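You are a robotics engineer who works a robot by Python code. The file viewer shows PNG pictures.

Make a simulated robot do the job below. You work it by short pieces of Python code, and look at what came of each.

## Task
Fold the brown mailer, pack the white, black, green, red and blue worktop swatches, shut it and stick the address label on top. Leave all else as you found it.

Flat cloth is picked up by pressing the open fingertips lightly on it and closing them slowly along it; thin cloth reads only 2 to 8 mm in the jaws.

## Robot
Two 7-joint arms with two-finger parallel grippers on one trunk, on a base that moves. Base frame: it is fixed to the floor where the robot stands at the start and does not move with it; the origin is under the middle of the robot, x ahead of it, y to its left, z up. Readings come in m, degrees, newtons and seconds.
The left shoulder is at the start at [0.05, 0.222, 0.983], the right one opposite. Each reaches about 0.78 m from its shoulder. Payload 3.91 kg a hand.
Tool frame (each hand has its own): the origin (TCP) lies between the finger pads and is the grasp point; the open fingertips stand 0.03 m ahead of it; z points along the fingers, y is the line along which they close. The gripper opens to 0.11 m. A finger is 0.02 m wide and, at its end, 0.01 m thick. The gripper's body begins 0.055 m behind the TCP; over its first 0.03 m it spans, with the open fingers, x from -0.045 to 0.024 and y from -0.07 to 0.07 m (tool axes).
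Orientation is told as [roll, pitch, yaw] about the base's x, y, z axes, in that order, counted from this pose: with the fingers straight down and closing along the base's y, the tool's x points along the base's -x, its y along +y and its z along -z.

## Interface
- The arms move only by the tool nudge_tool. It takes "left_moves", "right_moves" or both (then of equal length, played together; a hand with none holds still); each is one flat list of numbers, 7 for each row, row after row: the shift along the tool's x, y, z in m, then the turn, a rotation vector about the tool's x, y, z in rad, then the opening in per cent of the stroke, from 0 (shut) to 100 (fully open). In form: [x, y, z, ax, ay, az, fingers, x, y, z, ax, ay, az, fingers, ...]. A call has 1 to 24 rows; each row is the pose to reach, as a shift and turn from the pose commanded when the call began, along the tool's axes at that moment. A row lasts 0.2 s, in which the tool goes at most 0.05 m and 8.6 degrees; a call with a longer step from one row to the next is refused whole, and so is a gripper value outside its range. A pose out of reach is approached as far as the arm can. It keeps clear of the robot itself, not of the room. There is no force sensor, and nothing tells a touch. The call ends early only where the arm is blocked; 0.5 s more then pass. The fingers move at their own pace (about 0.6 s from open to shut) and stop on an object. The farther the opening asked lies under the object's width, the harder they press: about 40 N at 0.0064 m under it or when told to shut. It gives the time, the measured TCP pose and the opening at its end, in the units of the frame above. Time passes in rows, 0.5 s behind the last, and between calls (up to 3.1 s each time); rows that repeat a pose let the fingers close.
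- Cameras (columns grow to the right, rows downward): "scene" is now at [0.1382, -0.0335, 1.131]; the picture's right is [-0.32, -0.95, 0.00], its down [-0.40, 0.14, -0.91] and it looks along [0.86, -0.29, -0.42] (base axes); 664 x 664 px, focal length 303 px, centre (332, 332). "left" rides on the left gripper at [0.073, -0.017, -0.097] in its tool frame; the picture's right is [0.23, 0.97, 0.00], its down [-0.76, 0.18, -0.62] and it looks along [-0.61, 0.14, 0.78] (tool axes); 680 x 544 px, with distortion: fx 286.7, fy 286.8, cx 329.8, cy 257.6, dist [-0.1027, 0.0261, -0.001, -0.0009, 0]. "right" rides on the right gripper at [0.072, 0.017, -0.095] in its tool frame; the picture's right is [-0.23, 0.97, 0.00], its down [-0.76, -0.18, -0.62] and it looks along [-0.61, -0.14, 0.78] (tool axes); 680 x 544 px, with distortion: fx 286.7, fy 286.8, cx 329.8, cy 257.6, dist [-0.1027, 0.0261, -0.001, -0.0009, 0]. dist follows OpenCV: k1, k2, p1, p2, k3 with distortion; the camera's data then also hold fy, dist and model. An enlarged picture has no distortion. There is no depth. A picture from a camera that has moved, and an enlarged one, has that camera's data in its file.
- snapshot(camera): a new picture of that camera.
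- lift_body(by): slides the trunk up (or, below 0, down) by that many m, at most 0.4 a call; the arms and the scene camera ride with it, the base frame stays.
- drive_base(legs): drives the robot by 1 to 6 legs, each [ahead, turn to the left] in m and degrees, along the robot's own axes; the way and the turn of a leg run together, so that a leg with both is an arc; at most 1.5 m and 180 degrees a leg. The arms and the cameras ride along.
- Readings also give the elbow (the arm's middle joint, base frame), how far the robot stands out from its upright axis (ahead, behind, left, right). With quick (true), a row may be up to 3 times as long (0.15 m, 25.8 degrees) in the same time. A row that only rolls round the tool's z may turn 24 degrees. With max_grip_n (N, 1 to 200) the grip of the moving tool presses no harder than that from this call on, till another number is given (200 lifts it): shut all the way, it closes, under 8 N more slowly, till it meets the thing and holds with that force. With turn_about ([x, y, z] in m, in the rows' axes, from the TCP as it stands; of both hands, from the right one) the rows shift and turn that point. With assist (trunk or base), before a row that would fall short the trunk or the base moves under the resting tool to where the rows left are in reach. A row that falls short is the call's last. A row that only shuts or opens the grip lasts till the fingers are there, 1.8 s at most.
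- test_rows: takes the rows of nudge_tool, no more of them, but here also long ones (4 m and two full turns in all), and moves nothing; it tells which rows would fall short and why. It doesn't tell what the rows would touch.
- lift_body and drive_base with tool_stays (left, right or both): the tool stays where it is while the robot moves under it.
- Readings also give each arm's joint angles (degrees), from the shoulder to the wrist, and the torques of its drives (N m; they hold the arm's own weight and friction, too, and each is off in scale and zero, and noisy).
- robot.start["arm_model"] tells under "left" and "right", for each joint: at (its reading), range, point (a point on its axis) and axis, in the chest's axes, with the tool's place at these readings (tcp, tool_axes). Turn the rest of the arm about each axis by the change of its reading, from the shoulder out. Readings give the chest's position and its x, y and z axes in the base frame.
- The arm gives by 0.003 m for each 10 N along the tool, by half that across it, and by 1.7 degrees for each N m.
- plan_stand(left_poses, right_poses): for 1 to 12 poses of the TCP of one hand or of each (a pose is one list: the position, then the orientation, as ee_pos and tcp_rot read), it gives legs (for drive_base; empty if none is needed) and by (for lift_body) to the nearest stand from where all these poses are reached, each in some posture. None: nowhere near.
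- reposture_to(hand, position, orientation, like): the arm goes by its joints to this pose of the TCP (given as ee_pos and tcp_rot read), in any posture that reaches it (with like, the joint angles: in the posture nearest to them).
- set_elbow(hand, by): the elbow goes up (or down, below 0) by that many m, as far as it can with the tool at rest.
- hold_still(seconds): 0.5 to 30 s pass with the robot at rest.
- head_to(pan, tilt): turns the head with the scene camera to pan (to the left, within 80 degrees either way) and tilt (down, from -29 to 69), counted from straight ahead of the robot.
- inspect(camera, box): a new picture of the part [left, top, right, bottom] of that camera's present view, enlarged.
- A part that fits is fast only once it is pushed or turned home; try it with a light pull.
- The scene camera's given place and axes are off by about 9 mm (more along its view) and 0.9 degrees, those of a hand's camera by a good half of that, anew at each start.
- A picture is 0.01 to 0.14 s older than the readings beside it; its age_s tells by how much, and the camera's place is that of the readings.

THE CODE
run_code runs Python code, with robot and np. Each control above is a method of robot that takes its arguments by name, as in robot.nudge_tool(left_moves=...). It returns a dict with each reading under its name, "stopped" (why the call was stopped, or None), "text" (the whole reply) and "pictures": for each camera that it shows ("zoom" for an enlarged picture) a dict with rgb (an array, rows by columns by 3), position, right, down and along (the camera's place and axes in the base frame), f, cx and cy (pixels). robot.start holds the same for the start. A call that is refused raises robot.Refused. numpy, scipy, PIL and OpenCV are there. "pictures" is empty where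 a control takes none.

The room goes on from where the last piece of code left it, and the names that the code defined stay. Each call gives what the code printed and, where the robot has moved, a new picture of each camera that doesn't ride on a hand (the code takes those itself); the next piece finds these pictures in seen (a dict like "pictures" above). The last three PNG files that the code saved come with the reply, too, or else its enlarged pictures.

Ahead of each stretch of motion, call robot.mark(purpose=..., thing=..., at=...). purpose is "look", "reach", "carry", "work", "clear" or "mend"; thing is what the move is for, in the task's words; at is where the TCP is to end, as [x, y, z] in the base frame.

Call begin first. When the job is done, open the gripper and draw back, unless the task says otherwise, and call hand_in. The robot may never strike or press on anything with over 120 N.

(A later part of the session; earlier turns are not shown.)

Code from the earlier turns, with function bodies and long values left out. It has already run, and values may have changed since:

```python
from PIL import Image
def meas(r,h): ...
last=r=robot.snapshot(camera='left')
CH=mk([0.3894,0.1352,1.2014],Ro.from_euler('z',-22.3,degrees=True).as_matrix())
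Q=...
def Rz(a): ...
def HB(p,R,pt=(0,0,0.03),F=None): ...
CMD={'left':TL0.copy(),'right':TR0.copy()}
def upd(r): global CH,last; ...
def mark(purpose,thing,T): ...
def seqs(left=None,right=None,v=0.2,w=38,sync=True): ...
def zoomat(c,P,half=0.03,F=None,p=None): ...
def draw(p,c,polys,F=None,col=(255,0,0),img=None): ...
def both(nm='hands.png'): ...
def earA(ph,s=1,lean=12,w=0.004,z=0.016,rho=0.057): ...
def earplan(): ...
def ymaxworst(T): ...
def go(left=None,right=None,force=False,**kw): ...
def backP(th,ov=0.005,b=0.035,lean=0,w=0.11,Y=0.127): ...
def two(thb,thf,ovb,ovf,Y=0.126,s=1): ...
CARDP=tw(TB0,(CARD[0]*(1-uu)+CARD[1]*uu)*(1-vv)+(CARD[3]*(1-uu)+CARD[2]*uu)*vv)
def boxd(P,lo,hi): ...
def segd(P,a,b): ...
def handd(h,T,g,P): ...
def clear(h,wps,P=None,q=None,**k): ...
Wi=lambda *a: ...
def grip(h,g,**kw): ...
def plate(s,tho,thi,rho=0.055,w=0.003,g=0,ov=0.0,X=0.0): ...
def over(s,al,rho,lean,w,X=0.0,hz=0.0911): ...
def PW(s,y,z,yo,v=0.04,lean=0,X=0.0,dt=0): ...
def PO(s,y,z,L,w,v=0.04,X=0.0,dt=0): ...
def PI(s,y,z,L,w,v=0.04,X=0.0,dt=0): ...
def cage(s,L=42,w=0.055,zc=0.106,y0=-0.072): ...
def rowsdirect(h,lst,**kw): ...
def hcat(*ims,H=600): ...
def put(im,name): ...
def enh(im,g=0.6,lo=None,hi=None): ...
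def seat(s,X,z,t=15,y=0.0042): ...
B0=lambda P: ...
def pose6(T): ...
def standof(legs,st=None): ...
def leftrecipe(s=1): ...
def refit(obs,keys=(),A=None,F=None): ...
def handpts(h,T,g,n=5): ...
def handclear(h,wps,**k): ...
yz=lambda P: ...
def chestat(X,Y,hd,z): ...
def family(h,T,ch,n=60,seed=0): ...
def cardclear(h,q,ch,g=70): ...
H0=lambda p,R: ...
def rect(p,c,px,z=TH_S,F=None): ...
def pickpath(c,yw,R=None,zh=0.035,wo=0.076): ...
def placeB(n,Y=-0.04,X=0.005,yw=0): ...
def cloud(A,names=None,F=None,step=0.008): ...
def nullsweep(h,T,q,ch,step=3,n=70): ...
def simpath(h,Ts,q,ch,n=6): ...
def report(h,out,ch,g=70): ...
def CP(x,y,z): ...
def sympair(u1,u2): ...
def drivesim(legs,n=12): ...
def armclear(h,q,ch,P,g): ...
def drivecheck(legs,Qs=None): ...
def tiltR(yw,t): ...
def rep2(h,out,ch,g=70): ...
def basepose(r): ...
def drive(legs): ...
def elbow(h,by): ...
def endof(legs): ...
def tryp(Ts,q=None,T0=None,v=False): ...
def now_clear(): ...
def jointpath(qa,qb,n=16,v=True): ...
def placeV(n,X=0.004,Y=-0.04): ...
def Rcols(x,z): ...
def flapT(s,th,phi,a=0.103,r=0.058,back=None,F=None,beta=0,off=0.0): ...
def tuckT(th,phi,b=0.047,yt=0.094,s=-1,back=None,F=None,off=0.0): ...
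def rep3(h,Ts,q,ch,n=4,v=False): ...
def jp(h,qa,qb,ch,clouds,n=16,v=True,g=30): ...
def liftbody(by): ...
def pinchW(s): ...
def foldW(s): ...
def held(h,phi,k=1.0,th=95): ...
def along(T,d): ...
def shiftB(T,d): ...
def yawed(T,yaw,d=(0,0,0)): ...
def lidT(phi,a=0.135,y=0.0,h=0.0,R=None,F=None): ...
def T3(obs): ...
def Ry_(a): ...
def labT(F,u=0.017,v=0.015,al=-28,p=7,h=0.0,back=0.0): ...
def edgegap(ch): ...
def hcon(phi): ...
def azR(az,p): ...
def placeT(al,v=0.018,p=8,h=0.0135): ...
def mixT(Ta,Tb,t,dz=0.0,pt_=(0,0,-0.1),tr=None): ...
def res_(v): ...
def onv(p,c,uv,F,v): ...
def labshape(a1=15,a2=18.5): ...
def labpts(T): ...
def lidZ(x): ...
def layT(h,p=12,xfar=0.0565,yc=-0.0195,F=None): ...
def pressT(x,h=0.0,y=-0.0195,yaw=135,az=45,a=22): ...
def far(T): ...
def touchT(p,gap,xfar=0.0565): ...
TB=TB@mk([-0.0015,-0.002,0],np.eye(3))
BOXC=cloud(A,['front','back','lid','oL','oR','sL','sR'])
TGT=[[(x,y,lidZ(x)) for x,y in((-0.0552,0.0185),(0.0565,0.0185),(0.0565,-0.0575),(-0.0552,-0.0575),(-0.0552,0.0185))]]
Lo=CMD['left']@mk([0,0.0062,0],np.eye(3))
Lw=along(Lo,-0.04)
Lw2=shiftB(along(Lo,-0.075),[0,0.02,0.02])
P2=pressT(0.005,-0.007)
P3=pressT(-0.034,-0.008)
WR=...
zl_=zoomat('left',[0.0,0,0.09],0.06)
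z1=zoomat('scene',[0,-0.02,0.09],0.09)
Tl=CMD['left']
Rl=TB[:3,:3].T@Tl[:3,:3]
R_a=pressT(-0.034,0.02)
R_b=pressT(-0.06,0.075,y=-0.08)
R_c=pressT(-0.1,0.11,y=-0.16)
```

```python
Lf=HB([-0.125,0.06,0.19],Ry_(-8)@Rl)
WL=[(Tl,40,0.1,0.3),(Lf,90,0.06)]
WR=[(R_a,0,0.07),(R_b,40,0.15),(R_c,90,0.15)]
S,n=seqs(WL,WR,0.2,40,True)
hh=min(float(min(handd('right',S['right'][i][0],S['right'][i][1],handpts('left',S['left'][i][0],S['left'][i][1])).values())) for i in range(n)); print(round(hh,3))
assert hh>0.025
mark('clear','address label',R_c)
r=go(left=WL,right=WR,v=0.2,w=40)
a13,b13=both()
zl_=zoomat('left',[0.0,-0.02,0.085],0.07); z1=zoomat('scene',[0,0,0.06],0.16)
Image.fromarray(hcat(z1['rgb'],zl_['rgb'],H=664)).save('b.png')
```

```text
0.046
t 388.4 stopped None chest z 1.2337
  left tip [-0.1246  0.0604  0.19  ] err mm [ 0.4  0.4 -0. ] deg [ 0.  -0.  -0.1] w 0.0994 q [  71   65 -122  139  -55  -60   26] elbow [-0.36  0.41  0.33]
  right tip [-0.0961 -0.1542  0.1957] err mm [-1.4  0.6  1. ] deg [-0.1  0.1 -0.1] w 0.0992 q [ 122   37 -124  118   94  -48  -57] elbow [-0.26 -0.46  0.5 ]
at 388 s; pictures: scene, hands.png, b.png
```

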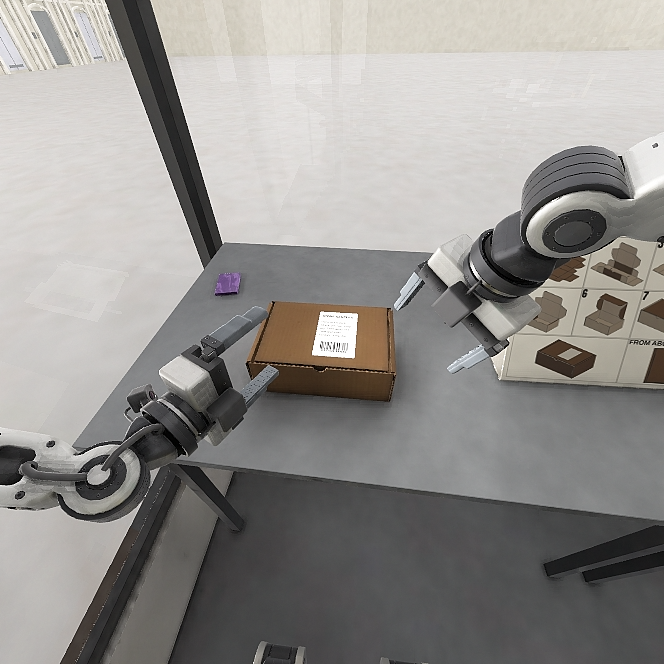

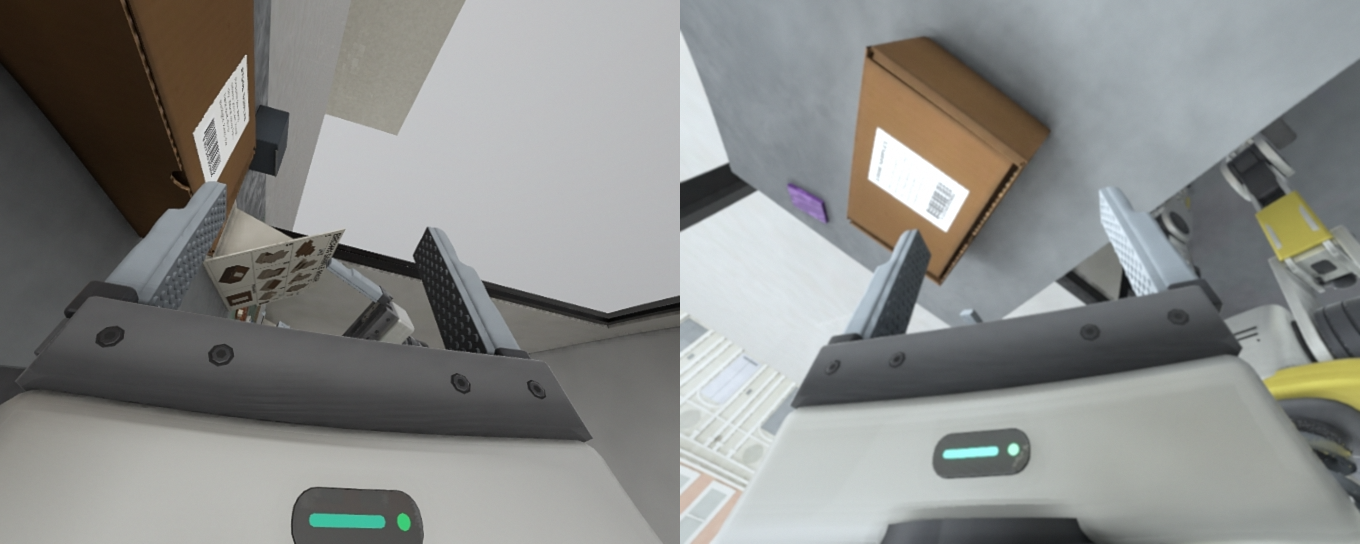

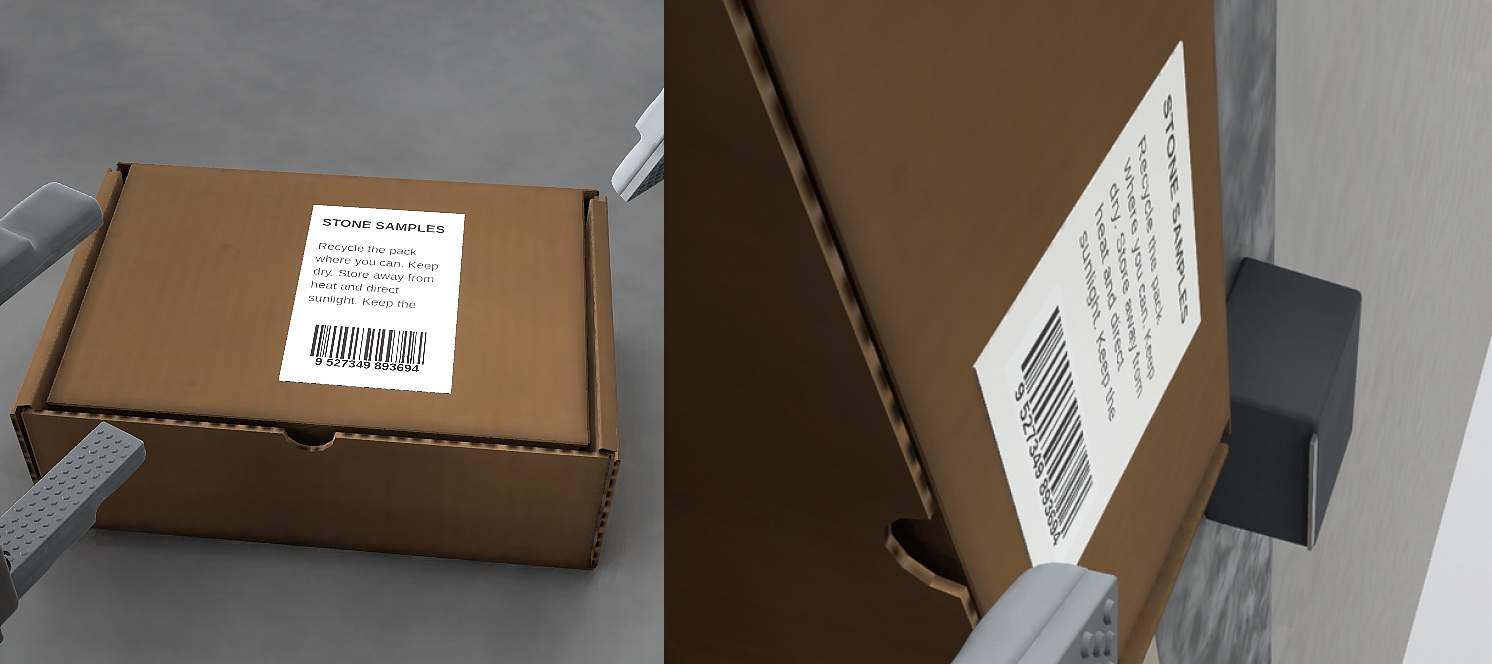

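```python
r=robot.hold_still(seconds=3); upd(r)
Pc=[[-0.078,0.118,0.085],[-0.078,-0.118,0.085],[0.084,-0.12,0.085],[0.084,0.12,0.085]]
zS=[zoomat('scene',P,0.02) for P in Pc]
Image.fromarray(np.vstack([np.hstack([enh(z['rgb'],0.7) for z in zS[:2]]),np.hstack([enh(z['rgb'],0.7) for z in zS[2:]])])).save('f1.png')
zn=zoomat('left',[-0.05,0.0,0.085],0.025); zr_=zoomat('right',[0,-0.02,0.085],0.1)
Image.fromarray(hcat(enh(zn['rgb'],0.7),zr_['rgb'],H=545)).save('f2.png')
```

```text
at 391 s; pictures: scene, f1.png, f2.png
```

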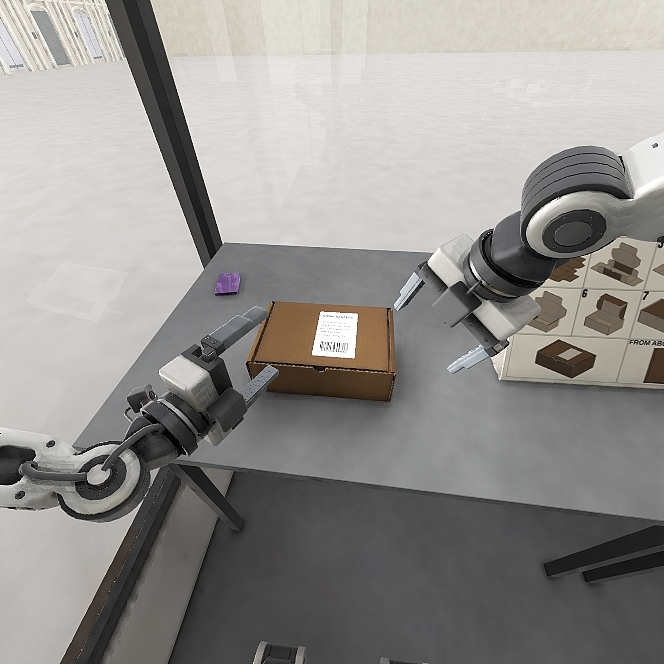

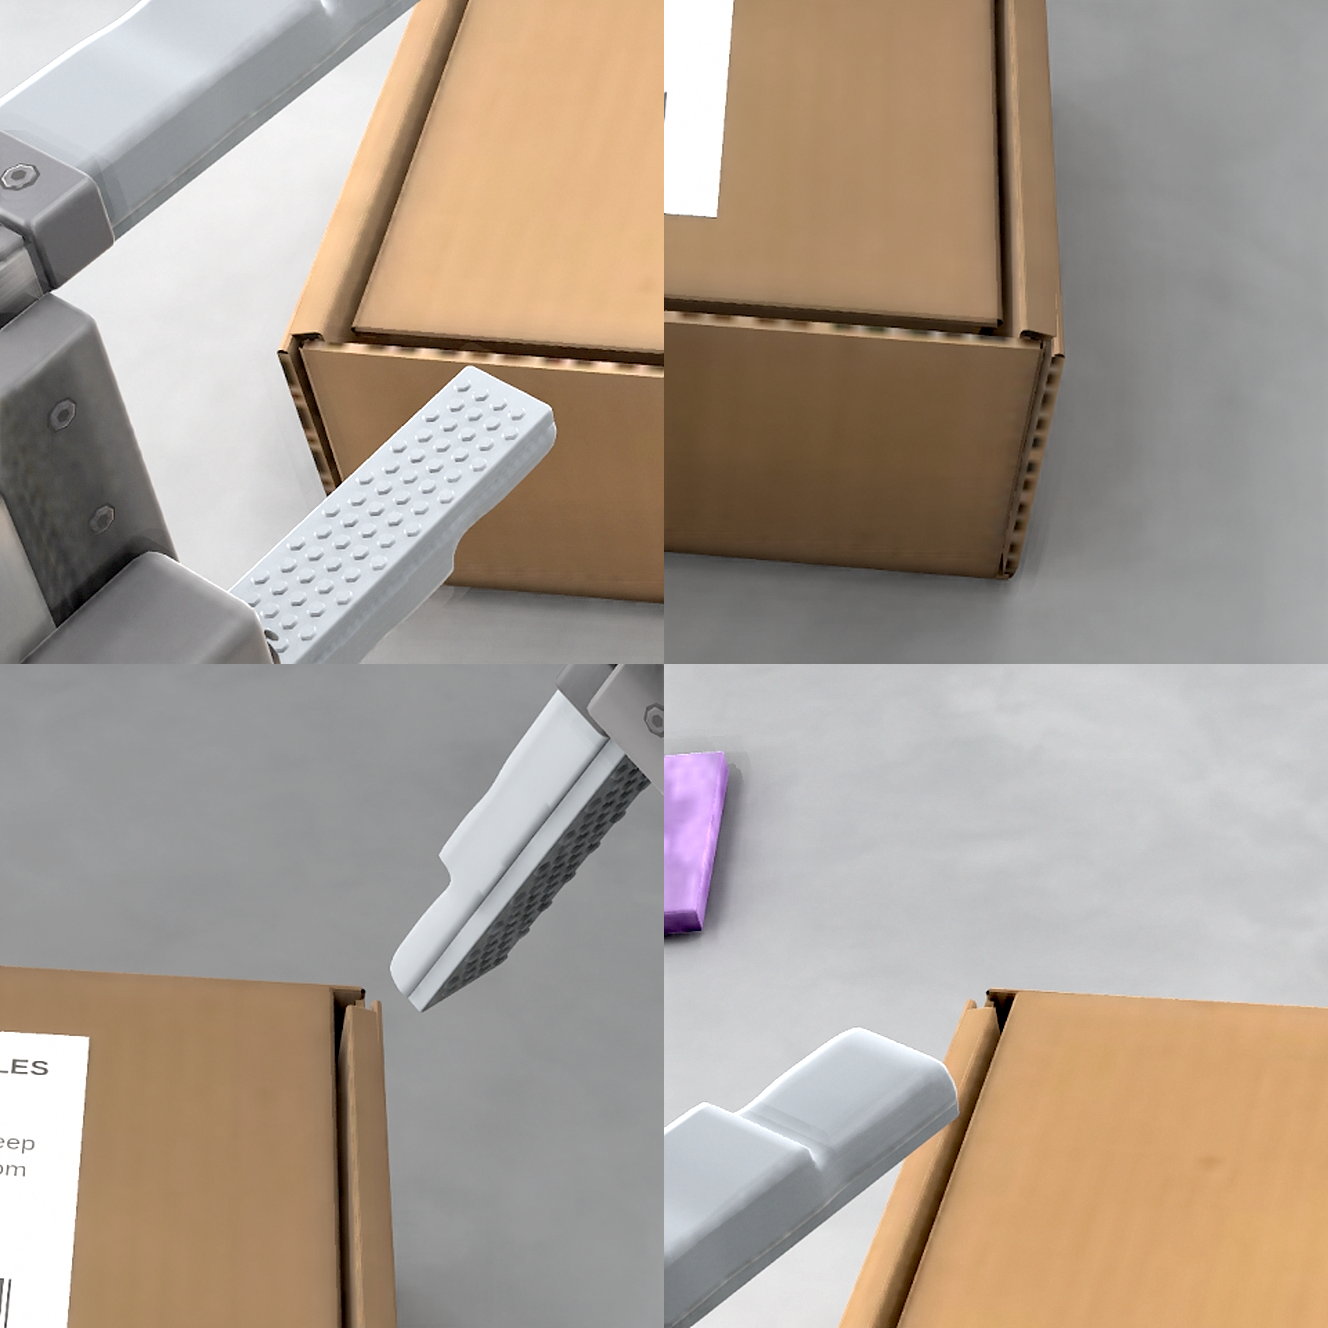

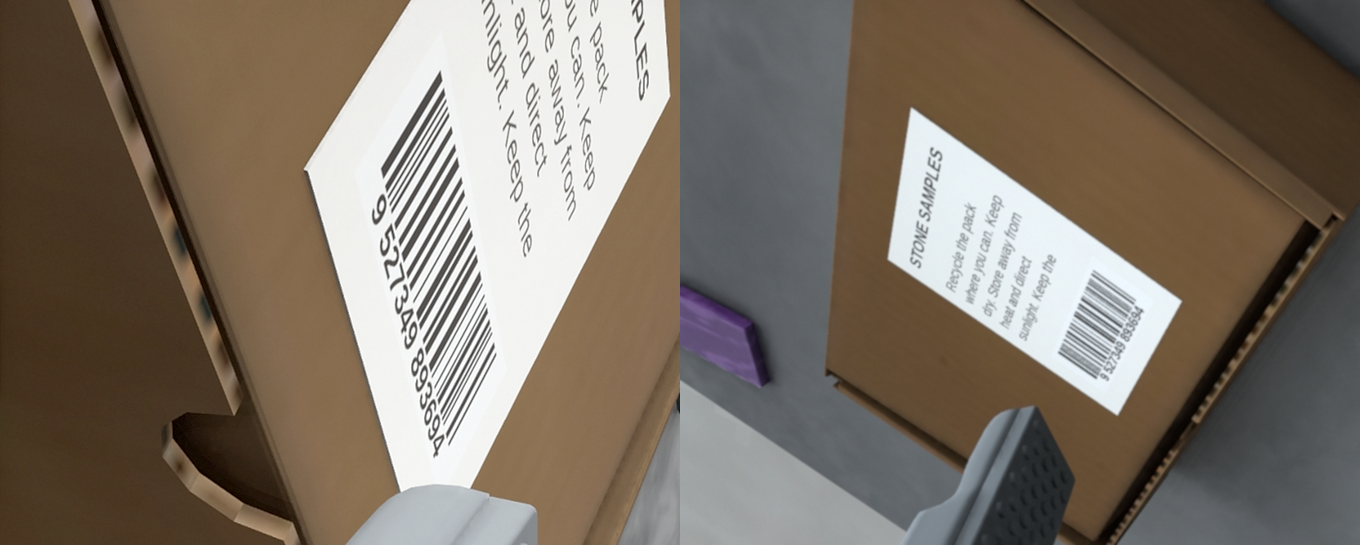

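Request:
hand_in()

```text
Handed in.
```

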